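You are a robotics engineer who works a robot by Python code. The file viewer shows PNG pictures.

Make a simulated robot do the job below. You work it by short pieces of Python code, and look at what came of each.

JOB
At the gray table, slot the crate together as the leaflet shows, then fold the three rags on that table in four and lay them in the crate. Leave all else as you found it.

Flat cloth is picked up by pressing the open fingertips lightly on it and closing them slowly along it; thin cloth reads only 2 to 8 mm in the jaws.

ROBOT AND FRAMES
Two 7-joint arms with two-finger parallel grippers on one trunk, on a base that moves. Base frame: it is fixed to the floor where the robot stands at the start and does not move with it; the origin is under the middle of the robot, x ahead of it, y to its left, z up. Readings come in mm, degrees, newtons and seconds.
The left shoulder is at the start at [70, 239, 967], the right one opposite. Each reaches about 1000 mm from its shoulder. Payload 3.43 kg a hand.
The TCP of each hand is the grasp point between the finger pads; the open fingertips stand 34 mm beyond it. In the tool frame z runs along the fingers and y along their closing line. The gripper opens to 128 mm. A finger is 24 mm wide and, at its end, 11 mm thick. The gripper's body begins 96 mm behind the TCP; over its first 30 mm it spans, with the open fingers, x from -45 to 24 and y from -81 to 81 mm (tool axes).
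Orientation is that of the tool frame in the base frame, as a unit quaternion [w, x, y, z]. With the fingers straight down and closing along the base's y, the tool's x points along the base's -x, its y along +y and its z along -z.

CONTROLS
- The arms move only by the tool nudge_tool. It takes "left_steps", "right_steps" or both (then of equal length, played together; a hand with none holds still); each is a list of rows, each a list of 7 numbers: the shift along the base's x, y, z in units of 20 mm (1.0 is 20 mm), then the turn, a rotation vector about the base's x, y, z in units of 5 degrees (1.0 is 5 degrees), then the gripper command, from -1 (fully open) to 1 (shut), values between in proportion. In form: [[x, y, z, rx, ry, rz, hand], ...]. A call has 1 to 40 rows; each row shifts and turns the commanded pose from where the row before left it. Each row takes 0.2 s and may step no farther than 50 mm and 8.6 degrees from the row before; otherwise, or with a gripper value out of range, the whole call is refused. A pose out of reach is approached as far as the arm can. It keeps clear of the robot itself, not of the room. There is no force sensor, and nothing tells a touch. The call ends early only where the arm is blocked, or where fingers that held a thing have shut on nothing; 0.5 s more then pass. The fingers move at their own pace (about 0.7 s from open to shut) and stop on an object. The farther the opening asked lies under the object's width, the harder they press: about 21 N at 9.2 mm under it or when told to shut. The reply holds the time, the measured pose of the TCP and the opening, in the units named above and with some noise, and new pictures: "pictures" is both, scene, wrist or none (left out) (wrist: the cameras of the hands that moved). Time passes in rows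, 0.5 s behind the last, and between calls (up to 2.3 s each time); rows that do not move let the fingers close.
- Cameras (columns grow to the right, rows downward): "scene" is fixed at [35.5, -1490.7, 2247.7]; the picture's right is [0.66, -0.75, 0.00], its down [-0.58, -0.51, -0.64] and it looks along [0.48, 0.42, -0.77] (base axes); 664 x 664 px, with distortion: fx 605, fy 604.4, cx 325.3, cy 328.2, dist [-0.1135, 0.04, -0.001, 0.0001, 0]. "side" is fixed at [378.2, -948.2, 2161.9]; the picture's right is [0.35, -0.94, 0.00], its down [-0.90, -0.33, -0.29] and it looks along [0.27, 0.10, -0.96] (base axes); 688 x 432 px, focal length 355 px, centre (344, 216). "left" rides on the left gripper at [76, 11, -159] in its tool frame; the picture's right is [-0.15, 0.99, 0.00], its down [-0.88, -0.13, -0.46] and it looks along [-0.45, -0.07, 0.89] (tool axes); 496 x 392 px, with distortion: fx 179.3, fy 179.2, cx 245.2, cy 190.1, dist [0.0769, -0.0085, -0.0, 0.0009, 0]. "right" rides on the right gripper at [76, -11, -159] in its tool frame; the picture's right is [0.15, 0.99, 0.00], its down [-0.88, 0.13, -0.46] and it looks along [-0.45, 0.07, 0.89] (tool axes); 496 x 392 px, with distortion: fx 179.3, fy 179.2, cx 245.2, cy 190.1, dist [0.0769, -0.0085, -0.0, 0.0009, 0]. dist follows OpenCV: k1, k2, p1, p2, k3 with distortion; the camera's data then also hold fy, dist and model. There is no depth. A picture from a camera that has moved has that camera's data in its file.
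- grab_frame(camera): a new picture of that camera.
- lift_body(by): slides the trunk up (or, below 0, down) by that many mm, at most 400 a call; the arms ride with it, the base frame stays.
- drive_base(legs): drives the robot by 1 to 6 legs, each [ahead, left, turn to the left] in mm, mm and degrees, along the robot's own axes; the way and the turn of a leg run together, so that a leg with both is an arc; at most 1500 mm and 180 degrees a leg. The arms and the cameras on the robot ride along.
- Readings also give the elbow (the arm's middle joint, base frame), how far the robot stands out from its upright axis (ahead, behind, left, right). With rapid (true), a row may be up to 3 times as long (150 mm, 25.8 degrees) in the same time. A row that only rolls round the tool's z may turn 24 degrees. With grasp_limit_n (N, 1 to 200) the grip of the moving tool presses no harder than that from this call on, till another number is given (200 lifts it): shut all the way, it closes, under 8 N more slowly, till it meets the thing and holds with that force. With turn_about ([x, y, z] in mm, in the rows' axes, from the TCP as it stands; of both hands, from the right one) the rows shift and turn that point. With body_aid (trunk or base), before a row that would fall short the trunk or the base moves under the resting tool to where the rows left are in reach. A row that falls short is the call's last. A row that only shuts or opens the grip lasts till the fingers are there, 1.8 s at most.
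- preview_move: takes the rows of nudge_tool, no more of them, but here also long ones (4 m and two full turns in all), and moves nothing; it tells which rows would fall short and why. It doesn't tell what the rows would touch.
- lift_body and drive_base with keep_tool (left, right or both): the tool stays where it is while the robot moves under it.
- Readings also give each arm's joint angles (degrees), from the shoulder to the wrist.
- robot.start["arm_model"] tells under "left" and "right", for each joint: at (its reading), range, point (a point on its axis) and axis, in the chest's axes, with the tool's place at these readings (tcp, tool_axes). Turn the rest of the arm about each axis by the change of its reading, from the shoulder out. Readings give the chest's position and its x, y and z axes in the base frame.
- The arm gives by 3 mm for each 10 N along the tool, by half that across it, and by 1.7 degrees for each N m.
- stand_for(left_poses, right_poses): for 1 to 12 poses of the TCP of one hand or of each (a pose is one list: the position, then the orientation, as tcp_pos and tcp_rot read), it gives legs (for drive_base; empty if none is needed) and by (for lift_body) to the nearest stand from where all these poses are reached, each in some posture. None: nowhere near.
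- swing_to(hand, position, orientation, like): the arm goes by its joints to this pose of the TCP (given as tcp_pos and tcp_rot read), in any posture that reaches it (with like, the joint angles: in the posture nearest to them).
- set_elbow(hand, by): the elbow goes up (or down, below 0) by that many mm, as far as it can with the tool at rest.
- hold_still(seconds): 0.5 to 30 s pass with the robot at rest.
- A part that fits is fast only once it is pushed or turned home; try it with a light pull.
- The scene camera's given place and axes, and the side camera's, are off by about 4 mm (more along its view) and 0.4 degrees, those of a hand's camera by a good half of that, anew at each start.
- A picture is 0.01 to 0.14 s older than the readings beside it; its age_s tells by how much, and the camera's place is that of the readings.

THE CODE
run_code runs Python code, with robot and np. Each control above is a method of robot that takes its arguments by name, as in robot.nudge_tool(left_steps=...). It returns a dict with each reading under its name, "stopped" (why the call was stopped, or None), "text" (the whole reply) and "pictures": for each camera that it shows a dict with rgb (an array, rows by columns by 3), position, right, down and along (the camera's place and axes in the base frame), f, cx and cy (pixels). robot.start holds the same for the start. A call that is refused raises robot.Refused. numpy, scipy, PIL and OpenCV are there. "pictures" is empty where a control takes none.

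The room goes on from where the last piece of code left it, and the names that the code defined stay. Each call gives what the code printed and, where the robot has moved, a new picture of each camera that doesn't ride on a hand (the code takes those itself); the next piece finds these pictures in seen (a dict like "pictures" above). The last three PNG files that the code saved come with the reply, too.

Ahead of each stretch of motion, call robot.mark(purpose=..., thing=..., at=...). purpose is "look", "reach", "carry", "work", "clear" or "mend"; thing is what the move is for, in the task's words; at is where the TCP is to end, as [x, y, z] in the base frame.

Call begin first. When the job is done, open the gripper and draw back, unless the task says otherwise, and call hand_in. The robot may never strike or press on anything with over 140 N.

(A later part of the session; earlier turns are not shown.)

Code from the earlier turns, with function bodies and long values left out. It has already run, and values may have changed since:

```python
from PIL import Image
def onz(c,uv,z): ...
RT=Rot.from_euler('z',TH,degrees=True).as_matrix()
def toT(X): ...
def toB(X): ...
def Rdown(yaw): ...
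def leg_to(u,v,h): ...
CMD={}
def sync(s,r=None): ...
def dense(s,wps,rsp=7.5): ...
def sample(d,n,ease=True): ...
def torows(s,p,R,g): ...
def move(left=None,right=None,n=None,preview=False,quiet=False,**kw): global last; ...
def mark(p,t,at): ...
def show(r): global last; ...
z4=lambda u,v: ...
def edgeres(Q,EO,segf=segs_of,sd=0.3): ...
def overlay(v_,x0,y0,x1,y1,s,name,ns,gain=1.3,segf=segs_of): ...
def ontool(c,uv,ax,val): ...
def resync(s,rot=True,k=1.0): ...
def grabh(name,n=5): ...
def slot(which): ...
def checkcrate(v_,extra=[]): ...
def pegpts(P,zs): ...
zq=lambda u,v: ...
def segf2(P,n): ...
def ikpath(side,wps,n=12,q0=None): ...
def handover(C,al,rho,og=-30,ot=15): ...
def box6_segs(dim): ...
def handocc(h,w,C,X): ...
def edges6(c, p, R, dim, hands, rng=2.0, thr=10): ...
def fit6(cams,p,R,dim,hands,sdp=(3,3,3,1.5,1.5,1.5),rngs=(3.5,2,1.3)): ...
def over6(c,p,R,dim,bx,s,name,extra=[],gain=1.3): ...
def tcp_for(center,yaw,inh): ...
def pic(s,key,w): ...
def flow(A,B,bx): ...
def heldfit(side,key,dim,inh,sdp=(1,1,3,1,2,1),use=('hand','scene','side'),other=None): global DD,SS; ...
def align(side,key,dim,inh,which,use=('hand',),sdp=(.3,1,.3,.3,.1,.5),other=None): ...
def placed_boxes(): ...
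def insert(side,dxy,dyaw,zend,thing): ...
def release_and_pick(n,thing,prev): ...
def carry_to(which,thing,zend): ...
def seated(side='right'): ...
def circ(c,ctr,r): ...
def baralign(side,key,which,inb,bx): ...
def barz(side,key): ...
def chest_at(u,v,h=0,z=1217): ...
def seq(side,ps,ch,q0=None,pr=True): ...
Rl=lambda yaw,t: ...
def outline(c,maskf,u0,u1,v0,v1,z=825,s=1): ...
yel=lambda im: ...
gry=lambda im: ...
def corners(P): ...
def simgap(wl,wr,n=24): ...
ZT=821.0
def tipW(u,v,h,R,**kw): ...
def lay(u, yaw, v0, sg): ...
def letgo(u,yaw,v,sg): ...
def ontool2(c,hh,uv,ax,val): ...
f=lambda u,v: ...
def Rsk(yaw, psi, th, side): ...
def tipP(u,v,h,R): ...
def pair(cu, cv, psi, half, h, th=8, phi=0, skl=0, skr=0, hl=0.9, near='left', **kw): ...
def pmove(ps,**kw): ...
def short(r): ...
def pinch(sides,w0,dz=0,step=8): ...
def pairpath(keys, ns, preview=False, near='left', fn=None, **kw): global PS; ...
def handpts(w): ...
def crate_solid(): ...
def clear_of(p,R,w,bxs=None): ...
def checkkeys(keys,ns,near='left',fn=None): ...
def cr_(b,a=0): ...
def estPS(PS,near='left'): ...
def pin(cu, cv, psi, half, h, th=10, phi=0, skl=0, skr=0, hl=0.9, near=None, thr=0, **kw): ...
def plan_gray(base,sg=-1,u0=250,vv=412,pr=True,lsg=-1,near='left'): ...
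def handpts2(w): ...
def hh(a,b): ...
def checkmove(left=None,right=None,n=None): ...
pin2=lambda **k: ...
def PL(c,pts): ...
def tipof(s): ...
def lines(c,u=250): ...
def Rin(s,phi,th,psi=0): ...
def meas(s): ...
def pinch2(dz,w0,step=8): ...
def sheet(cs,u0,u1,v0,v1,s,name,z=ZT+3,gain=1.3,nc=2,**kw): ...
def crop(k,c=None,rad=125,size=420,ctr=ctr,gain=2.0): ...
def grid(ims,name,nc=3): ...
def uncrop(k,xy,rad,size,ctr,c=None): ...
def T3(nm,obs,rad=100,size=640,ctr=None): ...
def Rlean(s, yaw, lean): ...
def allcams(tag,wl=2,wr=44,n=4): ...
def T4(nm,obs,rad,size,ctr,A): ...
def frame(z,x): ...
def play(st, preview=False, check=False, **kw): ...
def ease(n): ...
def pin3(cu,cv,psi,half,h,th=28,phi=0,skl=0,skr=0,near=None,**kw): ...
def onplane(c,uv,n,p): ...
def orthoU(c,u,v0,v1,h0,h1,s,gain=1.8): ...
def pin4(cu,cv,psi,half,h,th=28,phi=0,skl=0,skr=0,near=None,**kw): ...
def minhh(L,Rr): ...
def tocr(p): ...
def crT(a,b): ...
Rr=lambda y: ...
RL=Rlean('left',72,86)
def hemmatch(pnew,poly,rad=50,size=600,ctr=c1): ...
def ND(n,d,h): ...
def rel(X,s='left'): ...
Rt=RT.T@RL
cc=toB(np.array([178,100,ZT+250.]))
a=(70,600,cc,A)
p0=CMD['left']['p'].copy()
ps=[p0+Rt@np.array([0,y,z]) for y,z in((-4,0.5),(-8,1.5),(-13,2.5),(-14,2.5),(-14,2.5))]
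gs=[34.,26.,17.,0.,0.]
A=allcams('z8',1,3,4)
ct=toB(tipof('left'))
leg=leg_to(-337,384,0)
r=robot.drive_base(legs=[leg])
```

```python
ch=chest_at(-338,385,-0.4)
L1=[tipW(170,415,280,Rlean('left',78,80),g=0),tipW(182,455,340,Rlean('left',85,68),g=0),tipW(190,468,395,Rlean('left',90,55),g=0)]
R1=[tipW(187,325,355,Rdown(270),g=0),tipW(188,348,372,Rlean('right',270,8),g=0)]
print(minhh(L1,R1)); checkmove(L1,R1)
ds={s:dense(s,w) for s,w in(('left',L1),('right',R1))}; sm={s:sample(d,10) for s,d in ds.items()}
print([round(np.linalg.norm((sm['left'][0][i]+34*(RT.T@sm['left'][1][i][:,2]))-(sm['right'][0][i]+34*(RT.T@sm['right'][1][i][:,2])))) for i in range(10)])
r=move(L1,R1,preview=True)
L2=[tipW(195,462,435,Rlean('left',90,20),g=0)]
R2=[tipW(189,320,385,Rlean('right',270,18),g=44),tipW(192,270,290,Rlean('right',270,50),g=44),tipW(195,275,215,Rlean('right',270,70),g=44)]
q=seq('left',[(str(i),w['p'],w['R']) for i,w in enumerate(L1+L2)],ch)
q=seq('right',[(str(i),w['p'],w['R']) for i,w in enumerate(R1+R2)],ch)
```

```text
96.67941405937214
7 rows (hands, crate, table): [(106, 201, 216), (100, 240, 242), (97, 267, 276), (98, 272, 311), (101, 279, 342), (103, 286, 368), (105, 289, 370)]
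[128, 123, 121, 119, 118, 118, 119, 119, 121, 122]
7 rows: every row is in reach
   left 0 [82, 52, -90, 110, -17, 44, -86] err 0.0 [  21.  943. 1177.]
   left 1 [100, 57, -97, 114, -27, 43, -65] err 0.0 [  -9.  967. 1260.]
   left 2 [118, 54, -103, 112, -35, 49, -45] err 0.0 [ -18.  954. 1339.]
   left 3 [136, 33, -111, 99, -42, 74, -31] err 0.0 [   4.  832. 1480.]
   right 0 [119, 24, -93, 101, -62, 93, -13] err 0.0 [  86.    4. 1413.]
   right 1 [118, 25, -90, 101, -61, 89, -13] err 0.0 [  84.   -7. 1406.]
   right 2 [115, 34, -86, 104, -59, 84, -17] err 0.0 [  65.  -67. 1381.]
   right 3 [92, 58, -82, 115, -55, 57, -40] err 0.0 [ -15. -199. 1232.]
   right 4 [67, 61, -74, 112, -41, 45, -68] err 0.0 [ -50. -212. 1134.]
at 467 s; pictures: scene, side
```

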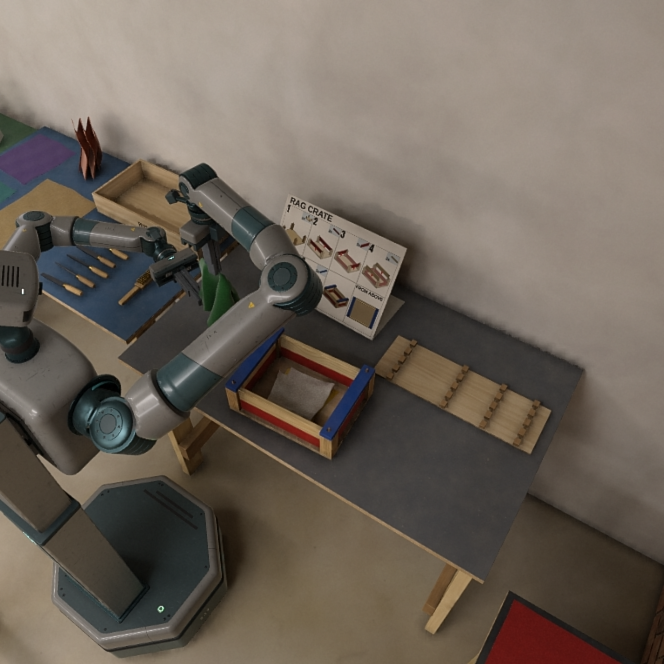

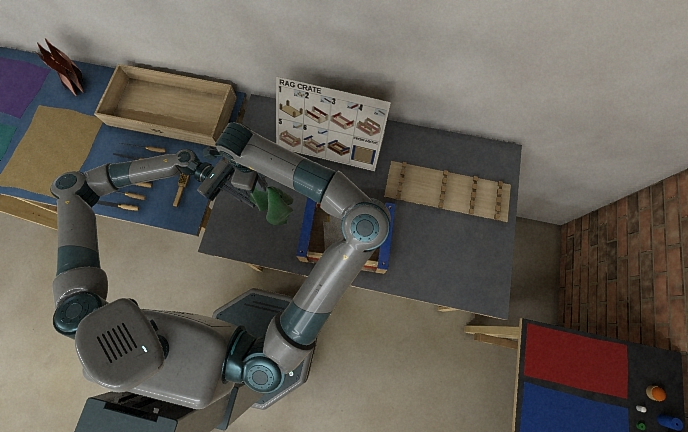

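```python
mark('work','green rag',L1[-1]['p'])
r=move(L1,R1,n=8)
A=allcams('z9',2,2,4)
cc=toB(np.array([190,385,ZT+290.]))
grid([crop(k,A[k],170,600,cc,1.7) for k in 'LRSD'],'a.png',2)
```

```text
left T [ 190.4  495.1 1236.4] yaw 89.63 tilt 54.96 w 1.6 q [119, 55, -104, 113, -35, 49, -46] elb [ -24.  952. 1344.]
right T [ 187.9  343.3 1226.7] yaw -89.83 tilt 8.13 w 1.9 q [118, 25, -89, 101, -61, 89, -12] elb [  84.  -10. 1407.]
robot [-338.  385.] -0.4 chest z 1218.8 t 469.3 stopped: None
 err left [ 0.4 -0.7  0.9] [ 0.04 -0.23 -0.04]
 err right [-0.1  0.   0. ] [0.13 0.05 0.18]
at 471 s; pictures: scene, side, a.png
```

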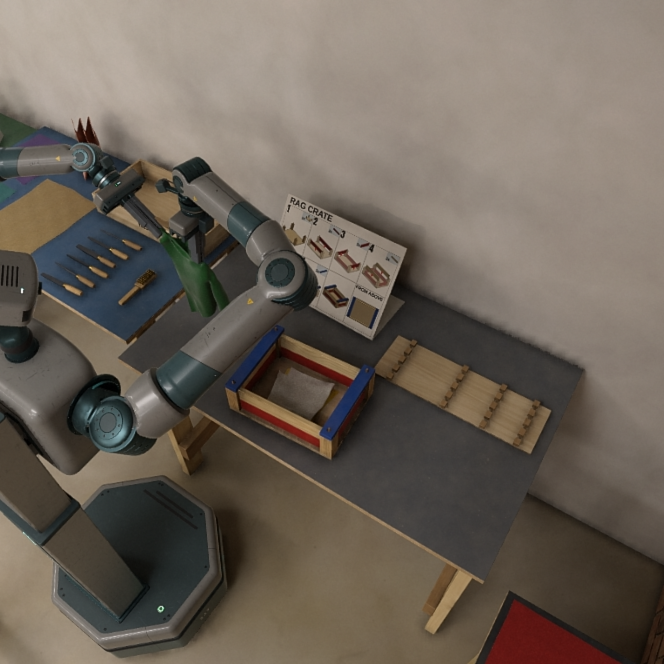

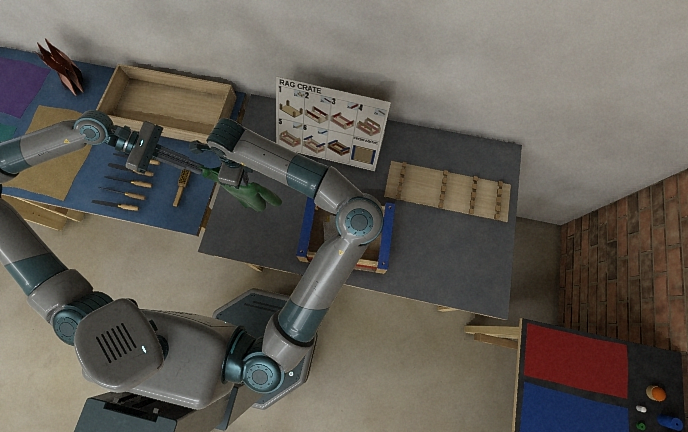

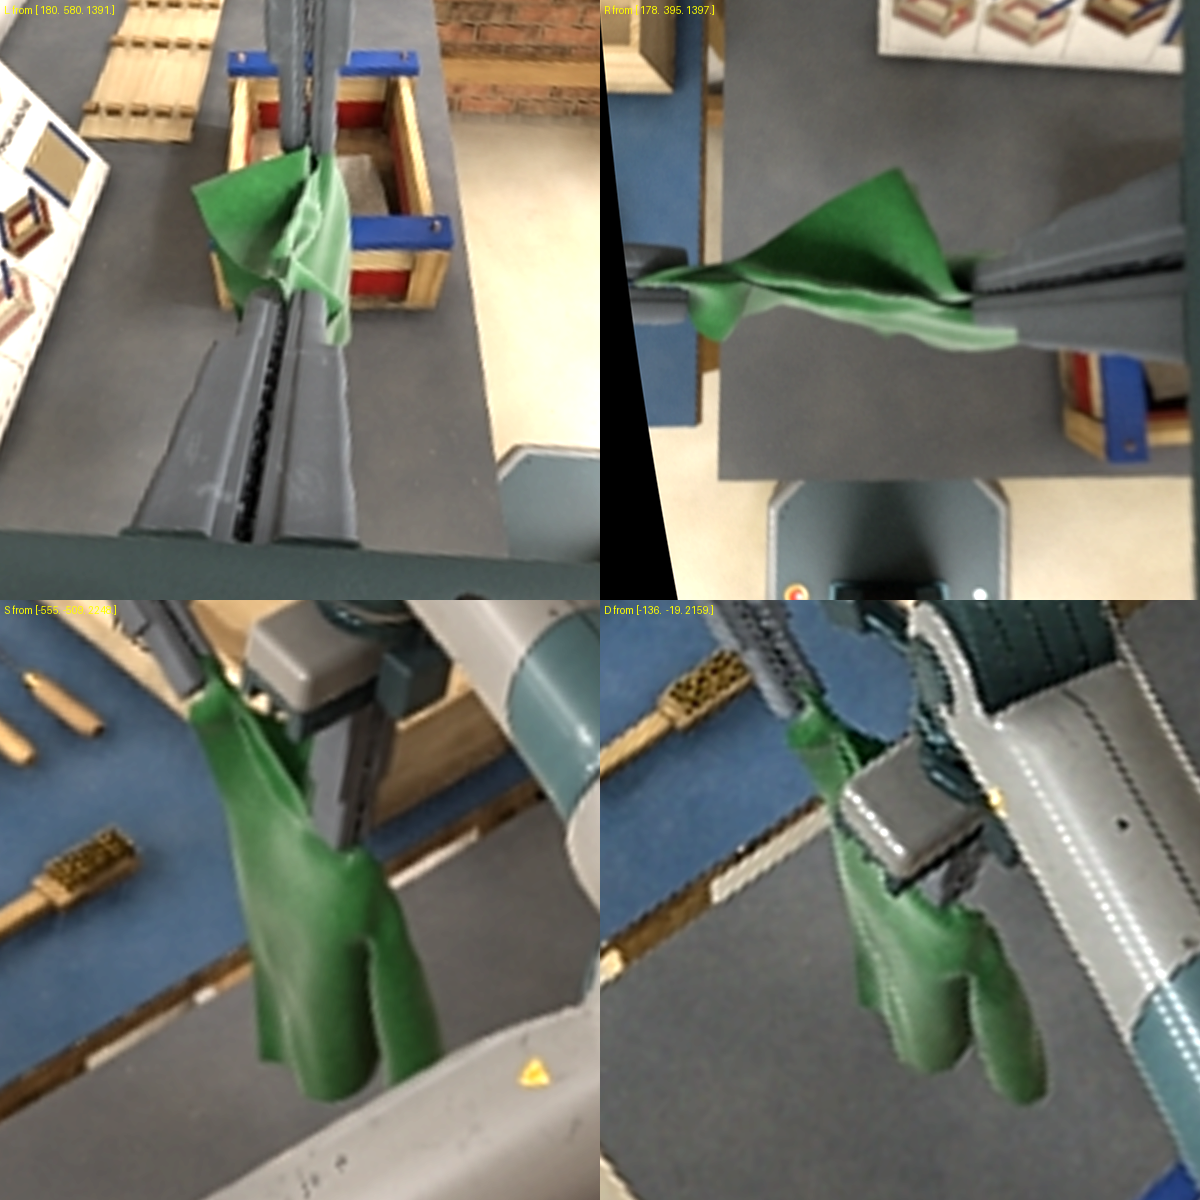

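```python
R2=[tipW(188,348,376,Rlean('right',270,9),g=30,sp=5,blend=3),tipW(189,325,395,Rlean('right',270,18),g=44,blend=15),tipW(192,270,300,Rlean('right',270,48),g=44),tipW(195,280,220,Rlean('right',270,70),g=44)]
L2=[tipW(190,468,398,Rlean('left',90,54),g=0,sp=3,blend=2),tipW(195,462,435,Rlean('left',90,20),g=0,sp=10)]
print(minhh(L2,R2)); checkmove(L2,R2)
r=move(L2,R2,preview=True)
mark('work','green rag',L2[-1]['p'])
if 'every row' in r['text']:
    r=move(L2,R2)
    A=allcams('y0',2,44,4)
    cc=toB(np.array([195,450,ZT+230.]))
    grid([crop(k,A[k],220,600,cc,1.7) for k in 'LRSD'],'a.png',2)
```

```text
104.57146090721363
10 rows (hands, crate, table): [(105, 291, 373), (117, 294, 384), (132, 281, 378), (151, 252, 352), (173, 225, 327), (197, 198, 303), (218, 173, 276), (236, 150, 249), (256, 124, 221), (267, 110, 209)]
10 rows: every row is in reach
left T [ 195.3  472.1 1288.9] yaw 89.94 tilt 19.93 w 1.6 q [136, 34, -110, 100, -42, 75, -31] elb [  -0.  832. 1481.]
right T [ 195.   247.  1052.4] yaw -90.33 tilt 70.02 w 44.0 q [68, 60, -74, 113, -43, 44, -65] elb [ -47. -215. 1134.]
robot [-338.  385.] -0.4 chest z 1217.8 t 474.7 stopped: None
 err left [ 0.3 -1.6  1. ] [ 0.07 -0.05 -0.04]
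 err right [ 0.  -1.  -0.2] [ 0.02 -0.02 -0.39]
at 476 s; pictures: scene, side, a.png
```

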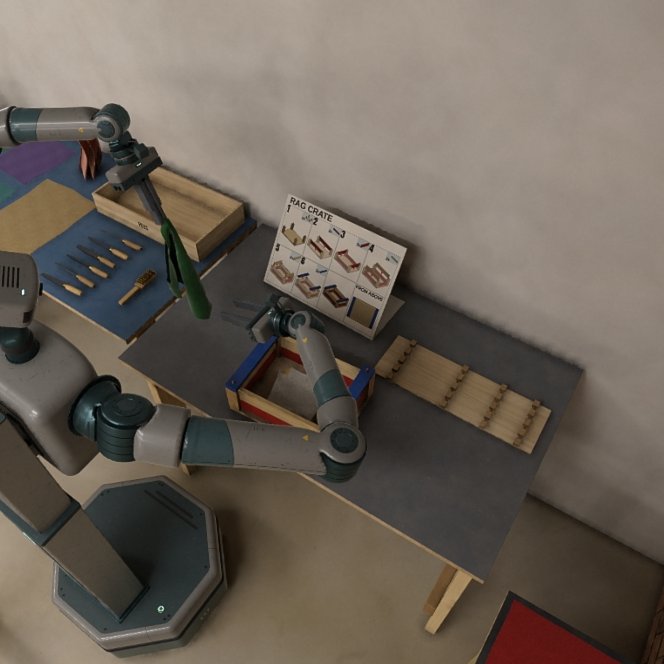

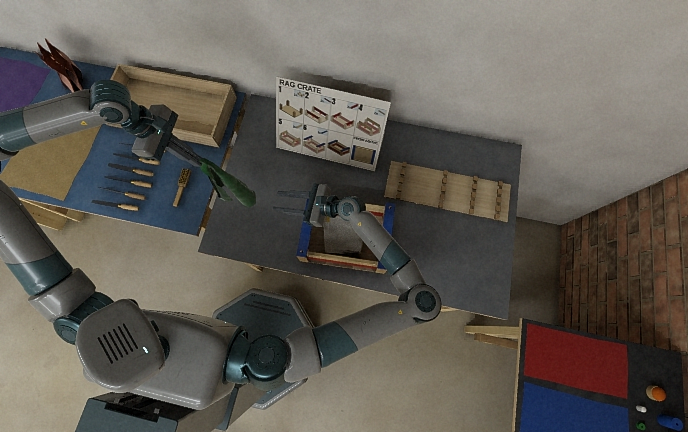

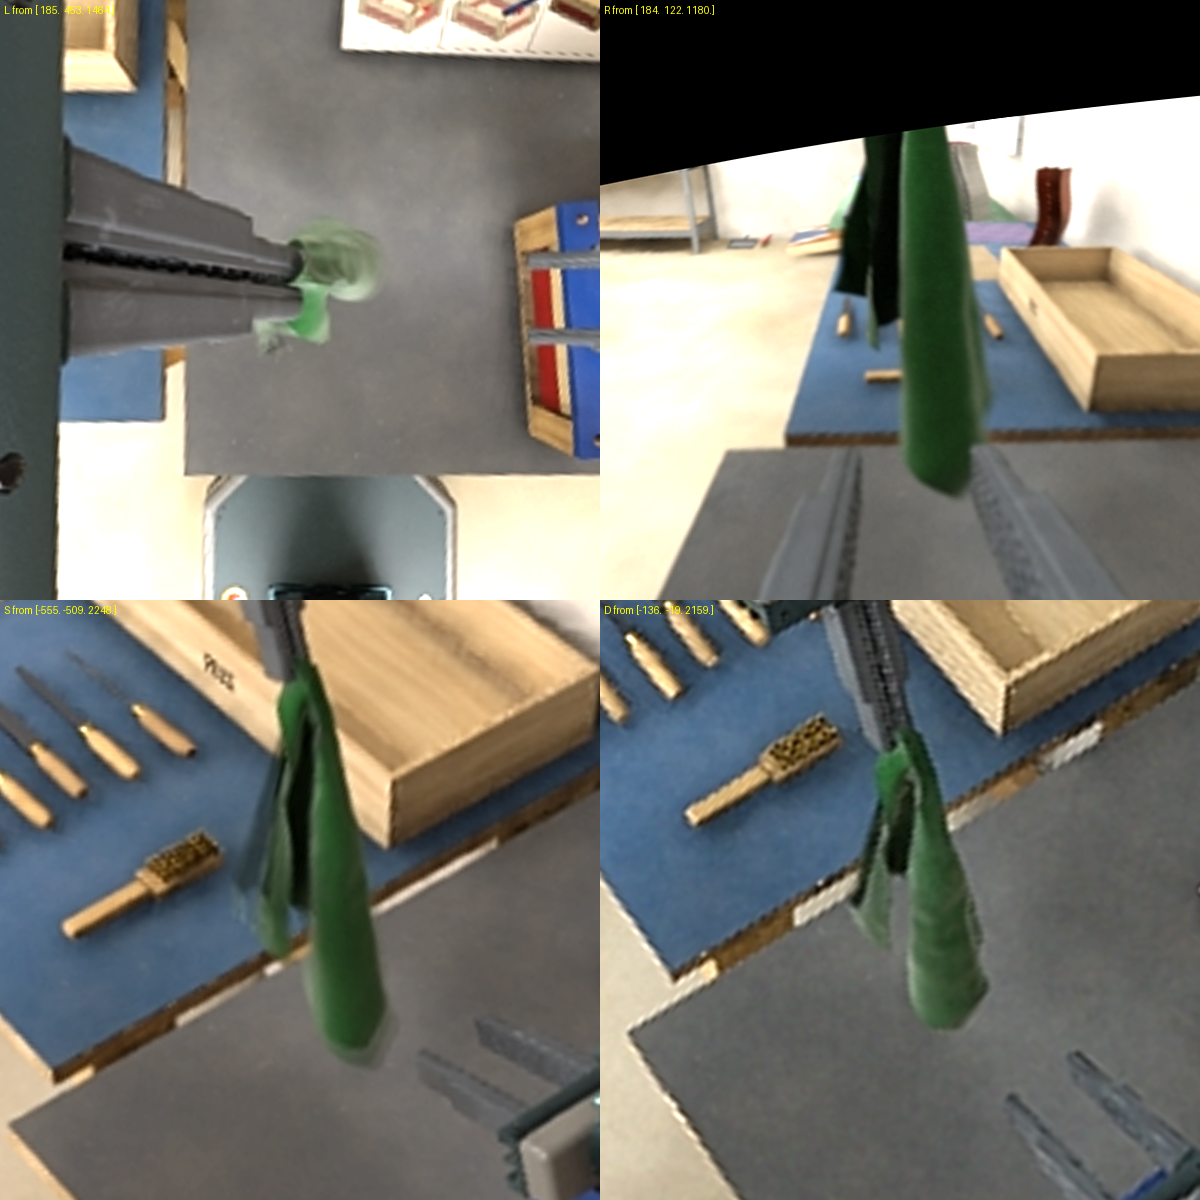

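```python
A=allcams('y1',2,44,4)
cc=toB(np.array([190,460,ZT+250.]))
grid([crop(k,A[k],200,640,cc,g_) for k,g_ in zip('LRSD',(1.3,1.8,2.2,2.2))],'a.png',2)
ct=toB(tipof('left')+[0,0,-10])
grid([crop(k,A[k],50,420,ct,g_) for k,g_ in zip('LSD',(1.3,2.2,2.2))],'b.png',3)
```

```text
at 479 s; pictures: a.png, b.png
```

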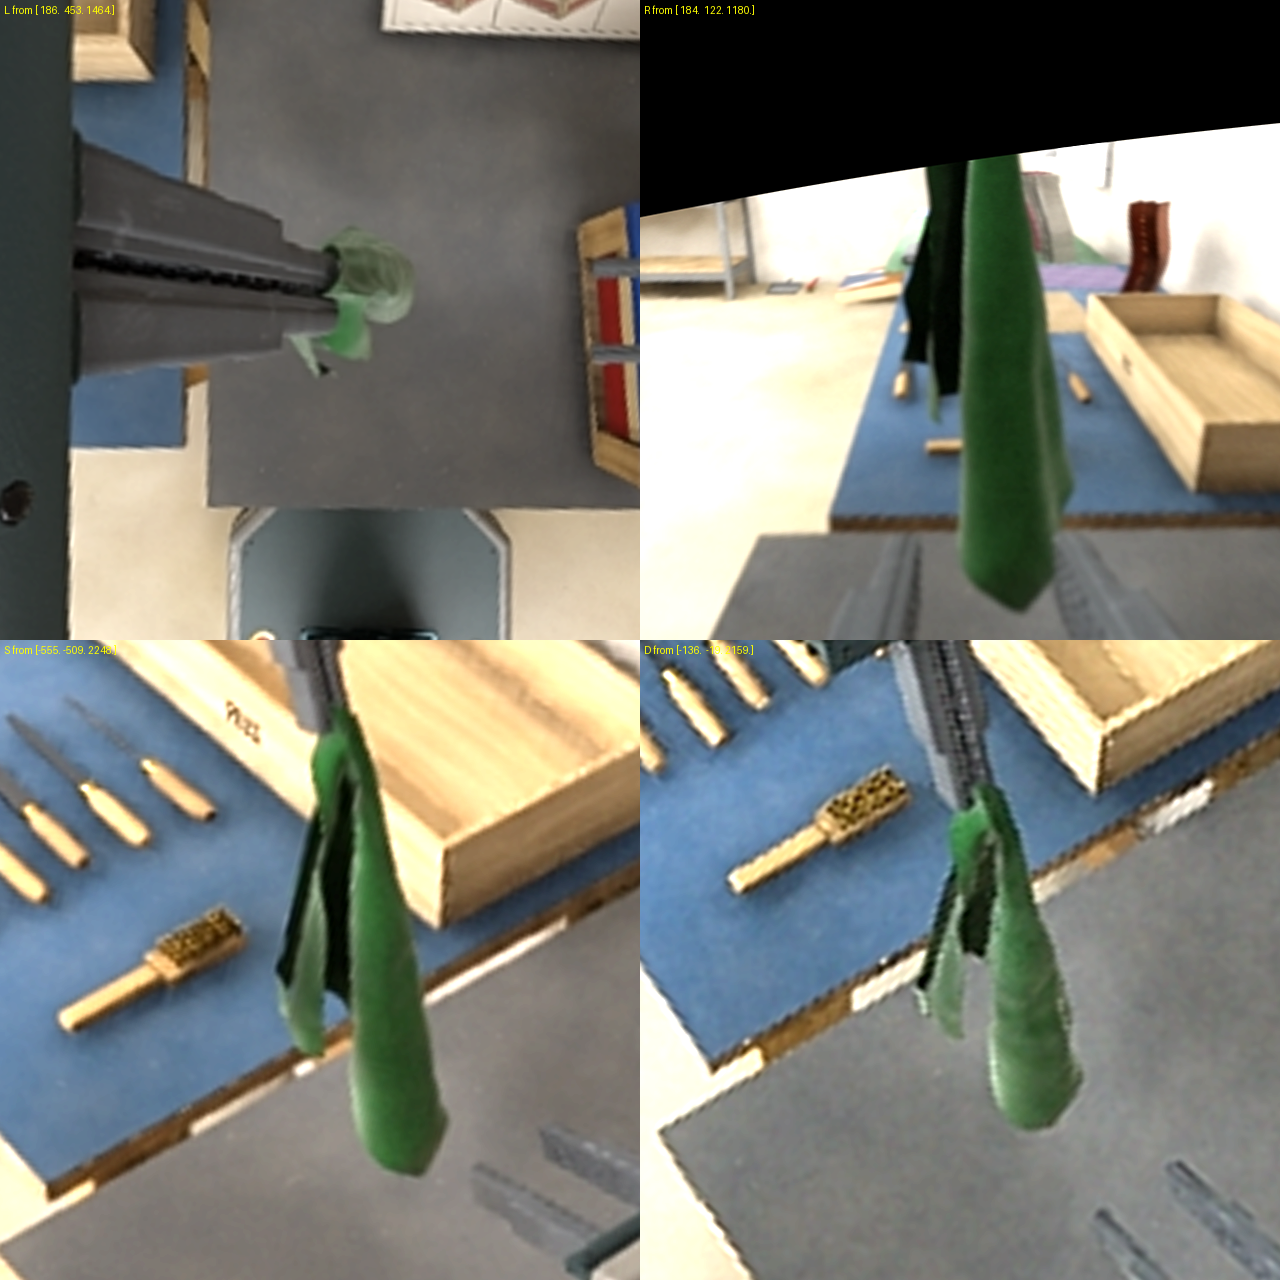

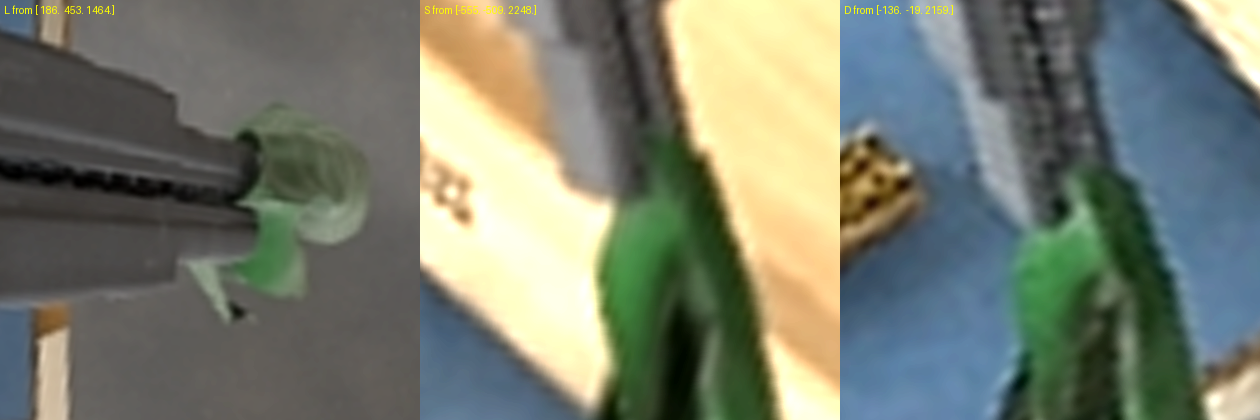

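```python
a=(200,640,cc,A); tp=tipof('left')-[0,0,ZT]
for nm,o in(('P1',[('R',(262,362)),('S',(277,330)),('D',(278,345)),('L',(320,377))]),('P1b',[('R',(262,362)),('S',(277,330))]),('P2',[('R',(295,420)),('S',(318,416)),('D',(320,397))]),('P3',[('R',(310,393)),('S',(340,362)),('D',(340,315))]),('bottom',[('R',(380,610)),('S',(420,535))]),('bottom2',[('R',(380,610)),('S',(447,485)),('D',(442,438))])):
    X=T4(nm,o,*a); print('    dist',np.linalg.norm(X-tp).round())
c2=toB(np.array([165,485,ZT+210.]))
grid([crop(k,A[k],80,560,c2,g_) for k,g_ in zip('LRSD',(1.5,3.0,3.0,3.0))],'a.png',2)
```

```text
P1 [159. 464. 235.] [[3.7, -8.7], [1.2, 5.5], [0.3, 1.3], [-2.3, 2.0]]
    dist 203.0
P1b [162. 474. 227.] [[5.8, -5.8], [-0.3, 5.2]]
    dist 211.0
P2 [175. 439. 191.] [[0.1, 0.2], [0.4, -0.3], [-0.2, 0.4]]
    dist 246.0
P3 [201. 464. 206.] [[9.5, -2.5], [-2.4, -0.1], [1.8, 4.7]]
    dist 229.0
bottom [225. 397.  82.] [[-0.4, 0.6], [-0.1, -0.5]]
    dist 360.0
bottom2 [240. 392. 109.] [[8.6, -5.8], [-0.2, 3.5], [1.0, 3.0]]
    dist 337.0
at 479 s; pictures: a.png
```

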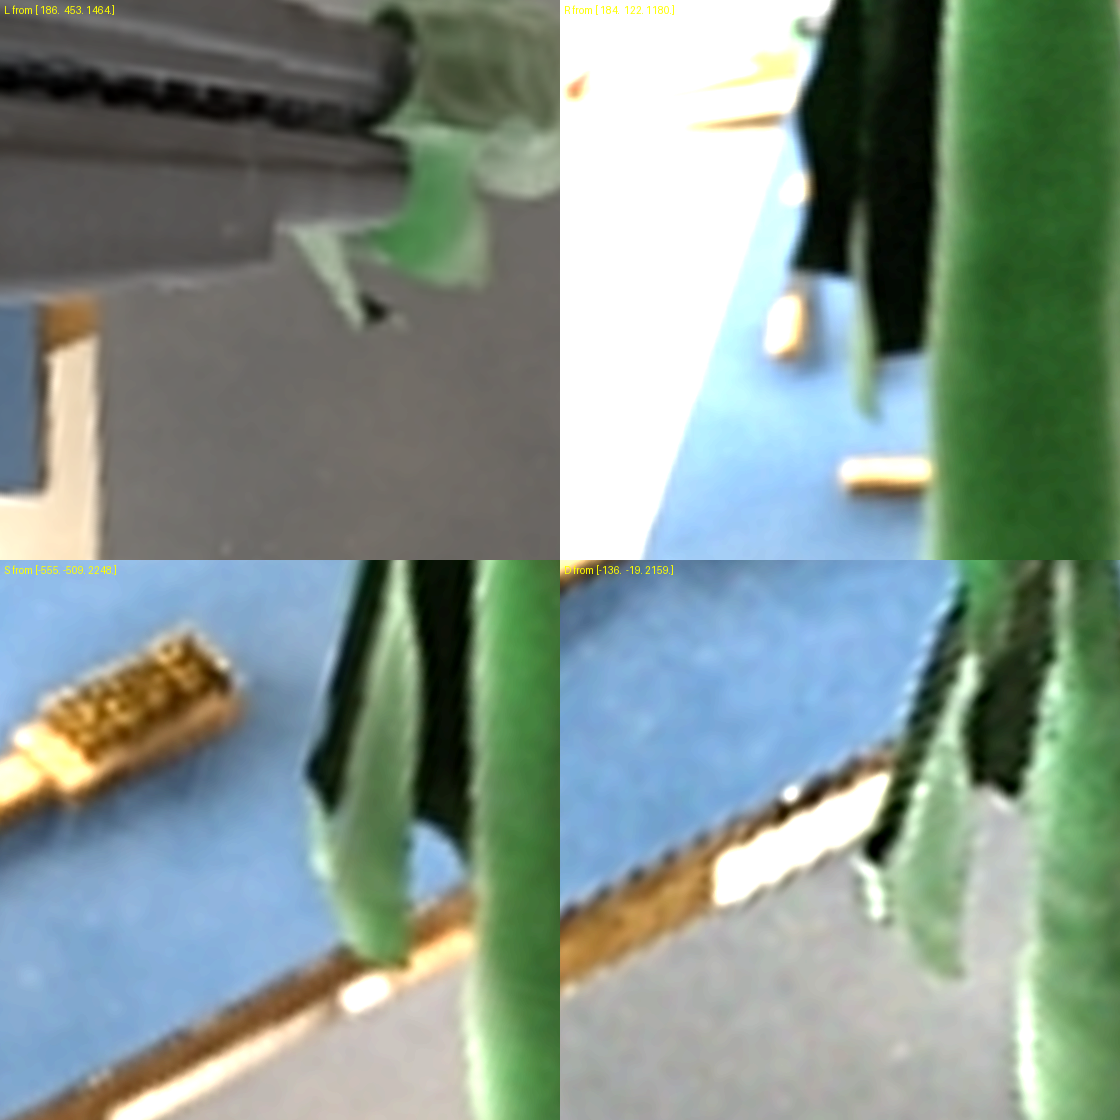

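```python
a=(80,560,c2,A)
for nm,o in(('P1 tip',[('R',(233,273)),('L',(405,322))]),('P1 tip',[('R',(233,273)),('D',(320,358))]),('P1 tip',[('R',(233,273)),('S',(320,305))]),('P1 kink',[('R',(240,110)),('L',(360,328))]),('P1 kink',[('R',(240,110)),('S',(305,212)),('D',(300,300))]),('P2',[('R',(315,420)),('S',(405,405)),('D',(400,415))]),('P3',[('R',(322,355)),('S',(418,258))]),('P3',[('R',(322,355)),('D',(415,225))])):
    X=T4(nm,o,*a); print('    dist',np.linalg.norm(X-tp).round())
A=allcams('y2',2,44,6)
c3=toB(np.array([175,470,ZT+290.]))
ims=[crop(k,A[k],150,600,c3,1.0) for k in 'RSD']
ims=[Image.fromarray((255*np.clip(np.asarray(i)/255.*1.5,0,1)**0.5).astype(np.uint8)) for i in ims]
grid(ims,'a.png',3)
```

```text
P1 tip [155. 449. 226.] [[-0.2, -0.0], [-0.1, 0.0]]
    dist 213.0
P1 tip [156. 450. 226.] [[0.8, -0.2], [0.0, 0.4]]
    dist 212.0
P1 tip [156. 455. 226.] [[1.1, -1.0], [-0.0, 0.9]]
    dist 213.0
P1 kink [156. 461. 266.] [[-0.2, -0.0], [-0.1, 0.0]]
    dist 173.0
P1 kink [154. 454. 267.] [[-2.1, 0.4], [0.8, 0.0], [-0.6, -0.8]]
    dist 173.0
P2 [177. 439. 189.] [[0.1, -0.0], [0.3, -0.1], [-0.2, 0.2]]
    dist 247.0
P3 [187. 456. 212.] [[5.5, -5.2], [-0.3, 4.8]]
    dist 224.0
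P3 [194. 480. 197.] [[8.4, -2.6], [0.1, 5.2]]
    dist 239.0
at 479 s; pictures: a.png
```

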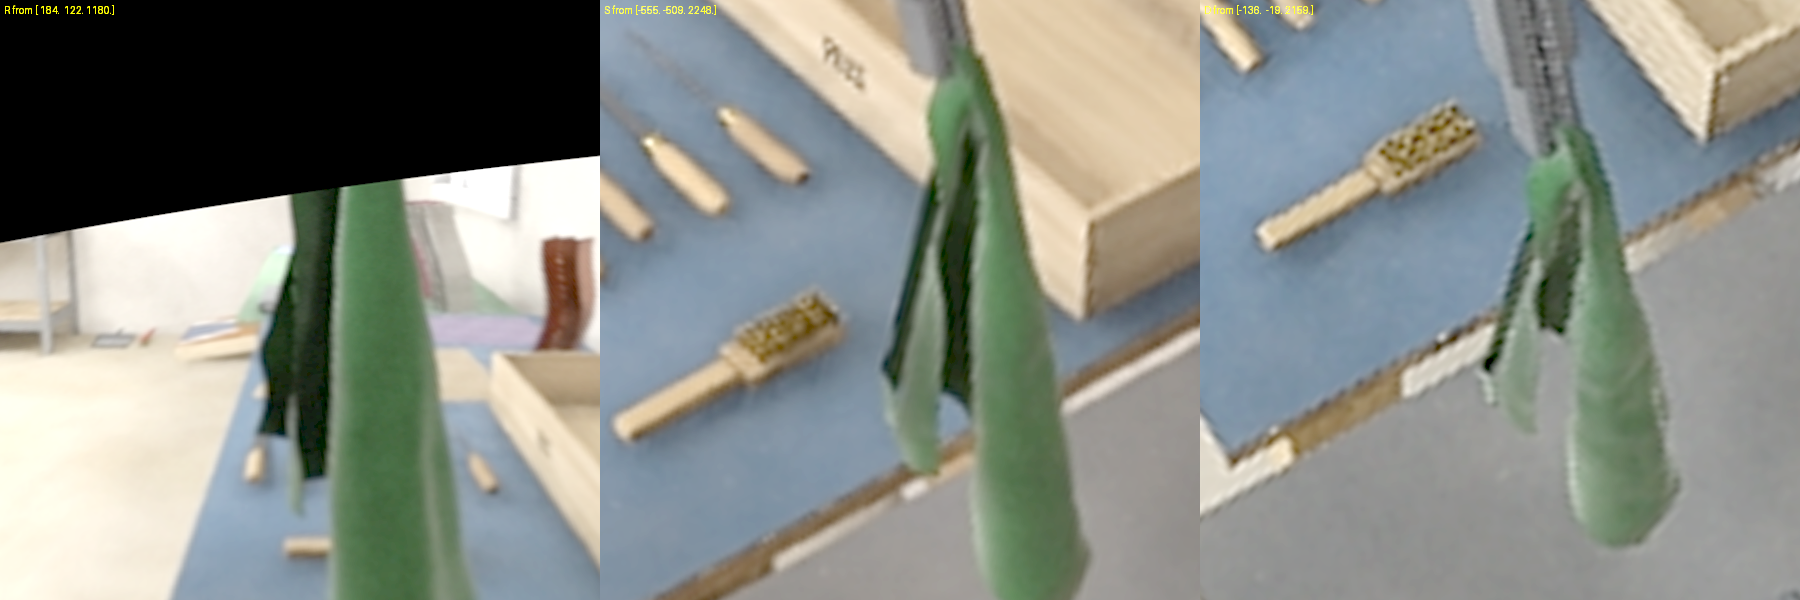

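```python
RR=Rlean('right',262,80); Rt=RT.T@RR; print(Rt.round(2))
P2=np.array([176.5,439,189.]); g=28
nfar=Rt[:,1]*np.sign(Rt[0,1])
tg=P2+Rt[:,2]*23+Rt[:,0]*10-nfar*9
wp=[tipW(*(tg-Rt[:,2]*110+[0,0,3]),Rlean('right',264,77),g=32),tipW(*(tg-Rt[:,2]*45),RR,g=g,sp=30),tipW(*tg,RR,g=g,sp=16)]
print(tg); checkmove(right=wp); r=move(right=wp,preview=True)
q=seq('right',[(str(i),w['p'],w['R']) for i,w in enumerate(wp)],ch)
```

```text
[[ 0.02  0.99  0.14]
 [ 0.17 -0.14  0.98]
 [ 0.98  0.   -0.17]]
[170.98161016 464.40228481 194.85416944]
9 rows (hands, crate, table): [(257, 102, 208), (241, 93, 206), (230, 86, 200), (226, 85, 192), (220, 80, 183), (208, 83, 179), (198, 89, 176), (187, 96, 174), (183, 100, 173)]
9 rows: every row is in reach
   right 0 [65, 58, -80, 125, -50, 21, -59] err 0.0 [ -36. -199. 1118.]
   right 1 [70, 49, -90, 124, -55, 8, -56] err 0.0 [  14. -158. 1113.]
   right 2 [75, 42, -98, 122, -54, 1, -55] err 0.0 [  54. -121. 1129.]
at 479 s; pictures: scene, side
```

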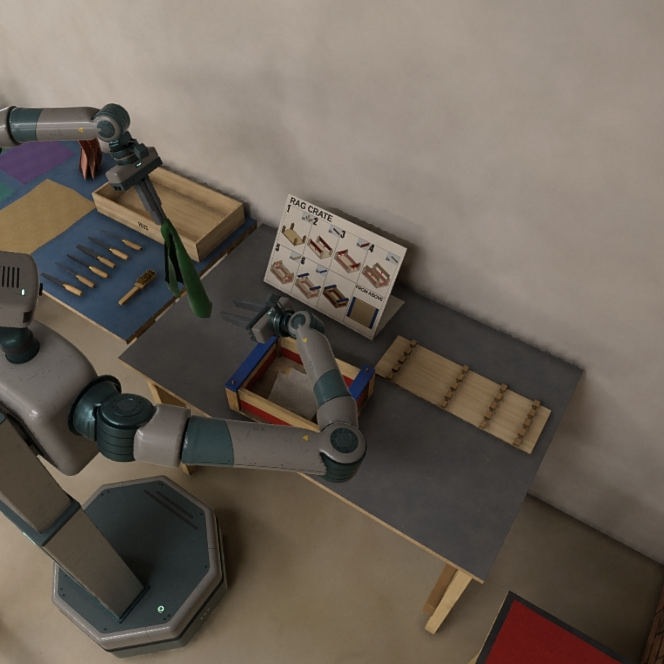

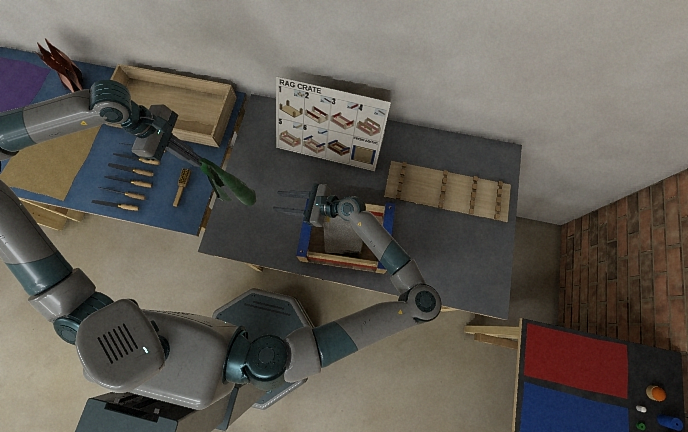

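```python
RR=Rlean('right',265,66); Rt=RT.T@RR
nfar=Rt[:,1]*np.sign(Rt[0,1])
tg=P2+Rt[:,2]*19+Rt[:,0]*13-nfar*9.5
wp=[tipW(*(tg-Rt[:,2]*105+[0,0,-14]),Rlean('right',266,67),g=32),tipW(*(tg-Rt[:,2]*45+[0,0,-6]),RR,g=g,sp=30),tipW(*tg,RR,g=g,sp=16)]
print(tg); checkmove(right=wp); r=move(right=wp,preview=True)
q=seq('right',[(str(i),w['p'],w['R']) for i,w in enumerate(wp)],ch)
```

```text
[169.00978694 462.38674878 193.14809473]
8 rows (hands, crate, table): [(254, 109, 209), (234, 113, 210), (210, 117, 208), (183, 123, 200), (162, 127, 193), (150, 128, 189), (139, 131, 184), (135, 134, 182)]
8 rows: every row is in reach
   right 0 [77, 55, -86, 125, -65, 27, -38] err 0.0 [  -4. -185. 1160.]
   right 1 [80, 47, -92, 124, -82, 22, -21] err 0.0 [  40. -145. 1164.]
   right 2 [79, 41, -92, 122, -93, 21, -9] err 0.0 [  67. -111. 1151.]
at 479 s; pictures: scene, side
```

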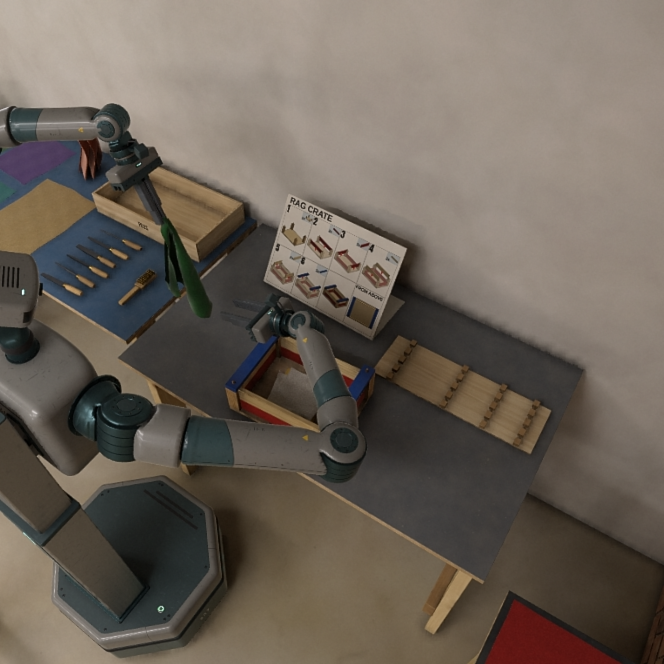

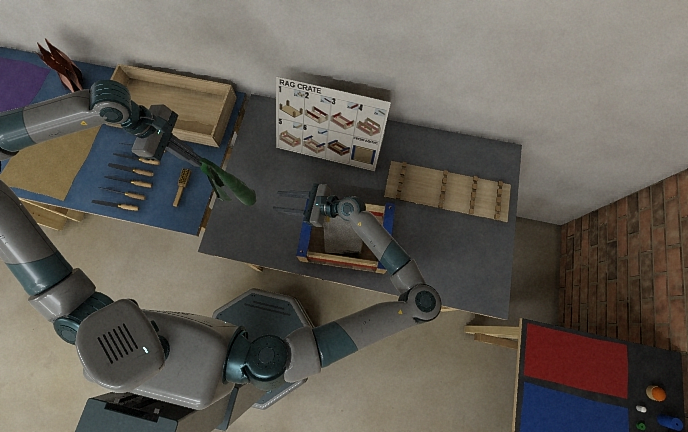

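```python
for xy in[(405,405),(375,395),(350,370),(335,320),(335,262),(412,300),(420,150)]:
    c_,px=uncrop('S',xy,80,560,c2,A['S']); o=toT(np.array(c_['position'])); X=toT(onz(c_,px,900).reshape(-1,3)[0]); d=X-o
    t=(176.5-0.17*(o[1]-439)-o[0])/(d[0]+0.17*d[1]); print(xy,(o+t*d-[0,0,ZT]).round())
```

```text
(405, 405) [176. 440. 189.]
(375, 395) [174. 451. 185.]
(350, 370) [173. 461. 188.]
(335, 320) [172. 467. 204.]
(335, 262) [172. 467. 227.]
(412, 300) [177. 438. 233.]
(420, 150) [177. 436. 292.]
at 479 s; pictures: none, as the robot has not moved
```

```python
tg=np.array([168.3,459.5,196.])
wp=[tipW(*(tg-Rt[:,2]*105+[0,0,-16]),Rlean('right',266,67),g=32),tipW(*(tg-Rt[:,2]*45+[0,0,-7]),RR,g=g,sp=30),tipW(*tg,RR,g=g,sp=16)]
mark('reach','green rag corner',wp[-1]['p'])
r=move(right=wp)
A=allcams('y3',2,g,4)
c2=toB(np.array([172,452,ZT+205.]))
grid([crop(k,A[k],60,500,c2,g_) for k,g_ in zip('LRSD',(1.5,2.2,2.5,2.5))],'a.png',2)
```

```text
left T [ 195.6  473.2 1288.9] yaw 89.94 tilt 19.93 w 1.6 q [136, 34, -110, 100, -42, 75, -31] elb [  -0.  832. 1481.]
right T [ 166.8  427.8 1030.5] yaw -95.16 tilt 66.33 w 28.2 q [86, 40, -100, 123, -94, 14, -7] elb [  74. -113. 1187.]
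robot [-338.  385.] -0.4 chest z 1218.9 t 481.2 stopped: None
 err right [ 1.2 -0.8 -0.3] [0.33 0.07 0.06]
at 482 s; pictures: scene, side, a.png
```

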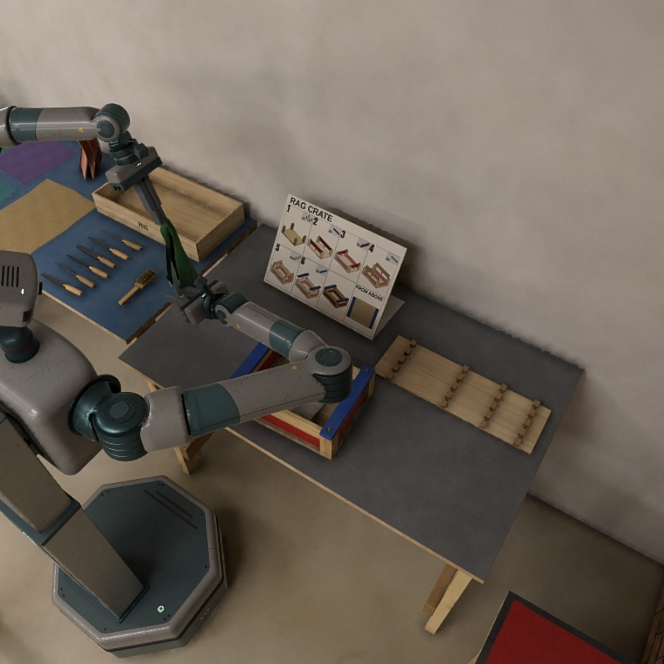

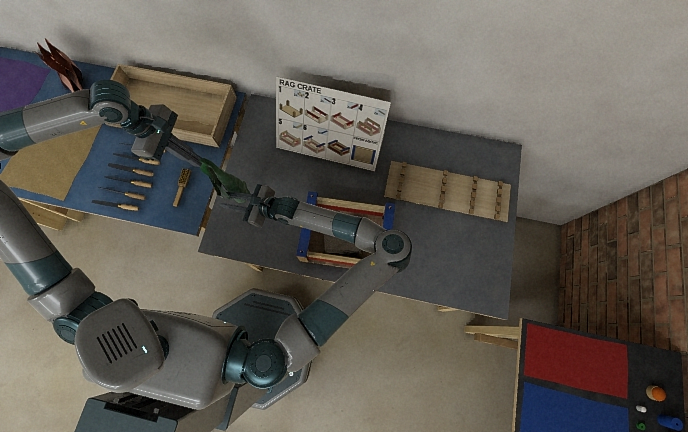

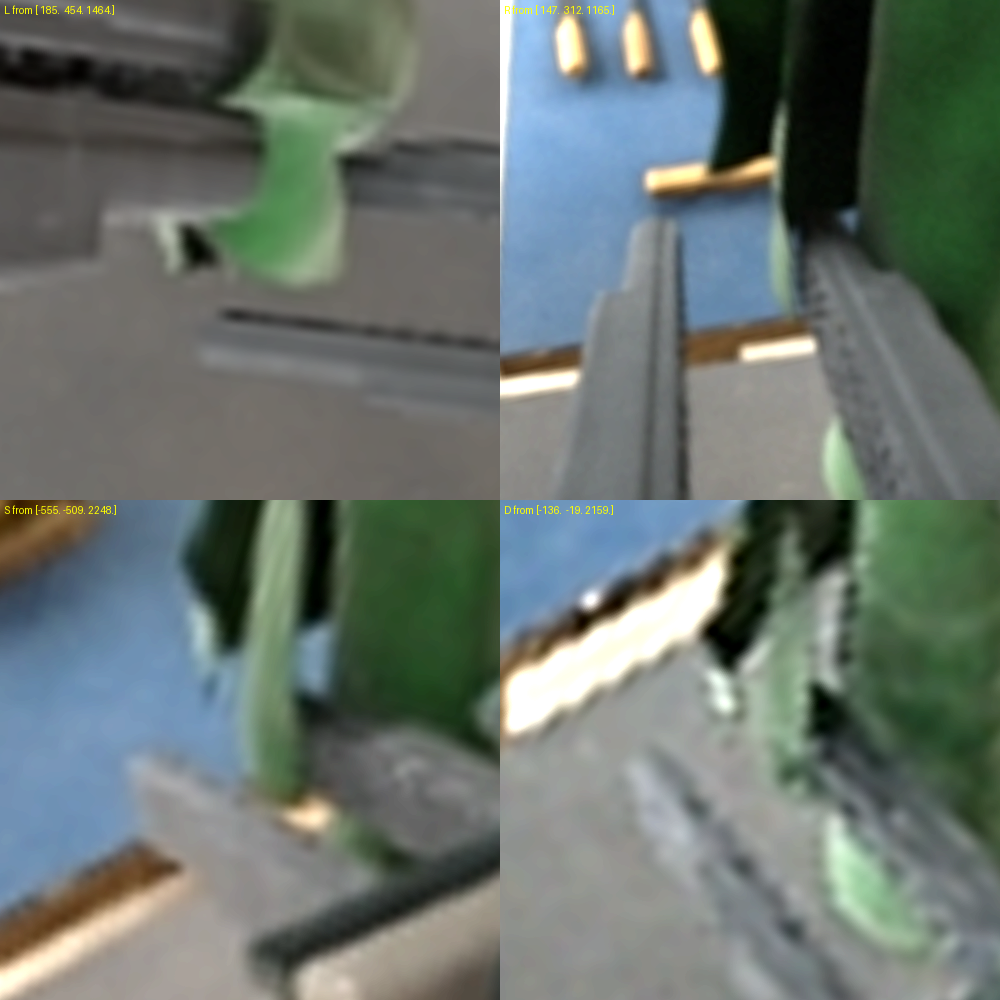

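```python
A=allcams('y4',2,g,4)
ims=[crop(k,A[k],60,600,c2,1.0) for k in 'LRSD']
ims=[Image.fromarray((255*np.clip(np.asarray(i)/255.*1.6,0,1)**0.6).astype(np.uint8)) for i in ims]
grid(ims,'a.png',2)
a=(60,500,c2,A)
X=T4('P2',[('R',(290,312)),('S',(293,300)),('D',(303,283))],*a); print(rel(X,'right'))
X=T4('P1',[('R',(208,170)),('S',(208,195)),('D',(228,215))],*a); print(rel(X,'right'))
```

```text
P2 [181. 445. 188.] [[0.2, 0.3], [0.4, -0.2], [-0.3, 0.3]]
[-12.9  14.3  -8.7]
P1 [164. 454. 229.] [[0.5, 0.7], [0.7, -0.5], [-0.6, 0.7]]
[ 27.2  -4.2 -19. ]
at 482 s; pictures: a.png
```

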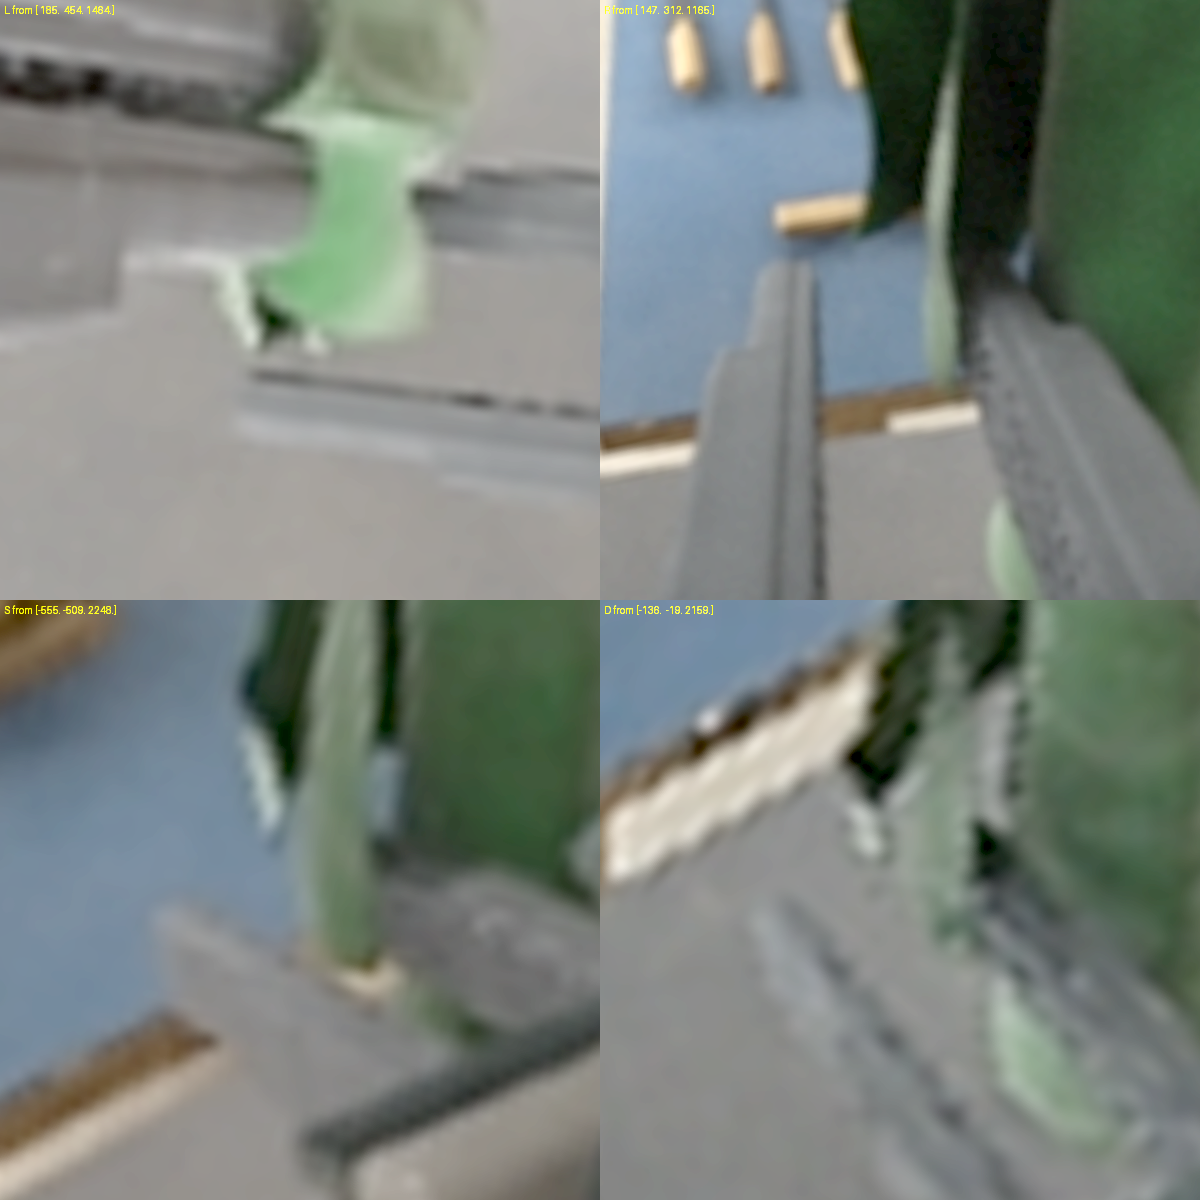

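```python
p0=CMD['right']['p'].copy(); Rt=RT.T@RR
ps=[p0+Rt@np.array([x,y,z]) for x,y,z in((-1,2,2.5),(-2,6,4),(-2,10,4.5),(-2,11,4.5),(-2,11,4.5))]
gs=[28.,22.,14.,0.,0.]
r=robot.nudge_tool(right_steps=torows('right',ps,[RR]*5,gs)); CMD['right']={'p':ps[-1],'R':RR,'g':0.}; show(r)
A=allcams('y5',2,2,4)
ims=[crop(k,A[k],60,500,c2,1.0) for k in 'LRSD']
ims=[Image.fromarray((255*np.clip(np.asarray(i)/255.*1.6,0,1)**0.6).astype(np.uint8)) for i in ims]
grid(ims,'a.png',2)
print(tipof('left')-[0,0,ZT],tipof('right')-[0,0,ZT],np.linalg.norm(tipof('left')-tipof('right')))
```

```text
left T [ 195.7  473.3 1289. ] yaw 89.94 tilt 19.93 w 1.6 q [136, 34, -110, 100, -42, 75, -31] elb [  -0.  832. 1481.]
right T [ 177.6  430.8 1027.2] yaw -95.29 tilt 66.10 w 1.9 q [86, 39, -100, 121, -90, 15, -10] elb [  76. -108. 1186.]
robot [-338.  385.] -0.4 chest z 1218.9 t 483.7 stopped: None
[195. 462. 435.] [179.54553611 461.82622019 192.34259419] 243.1491049697865
at 484 s; pictures: scene, side, a.png
```

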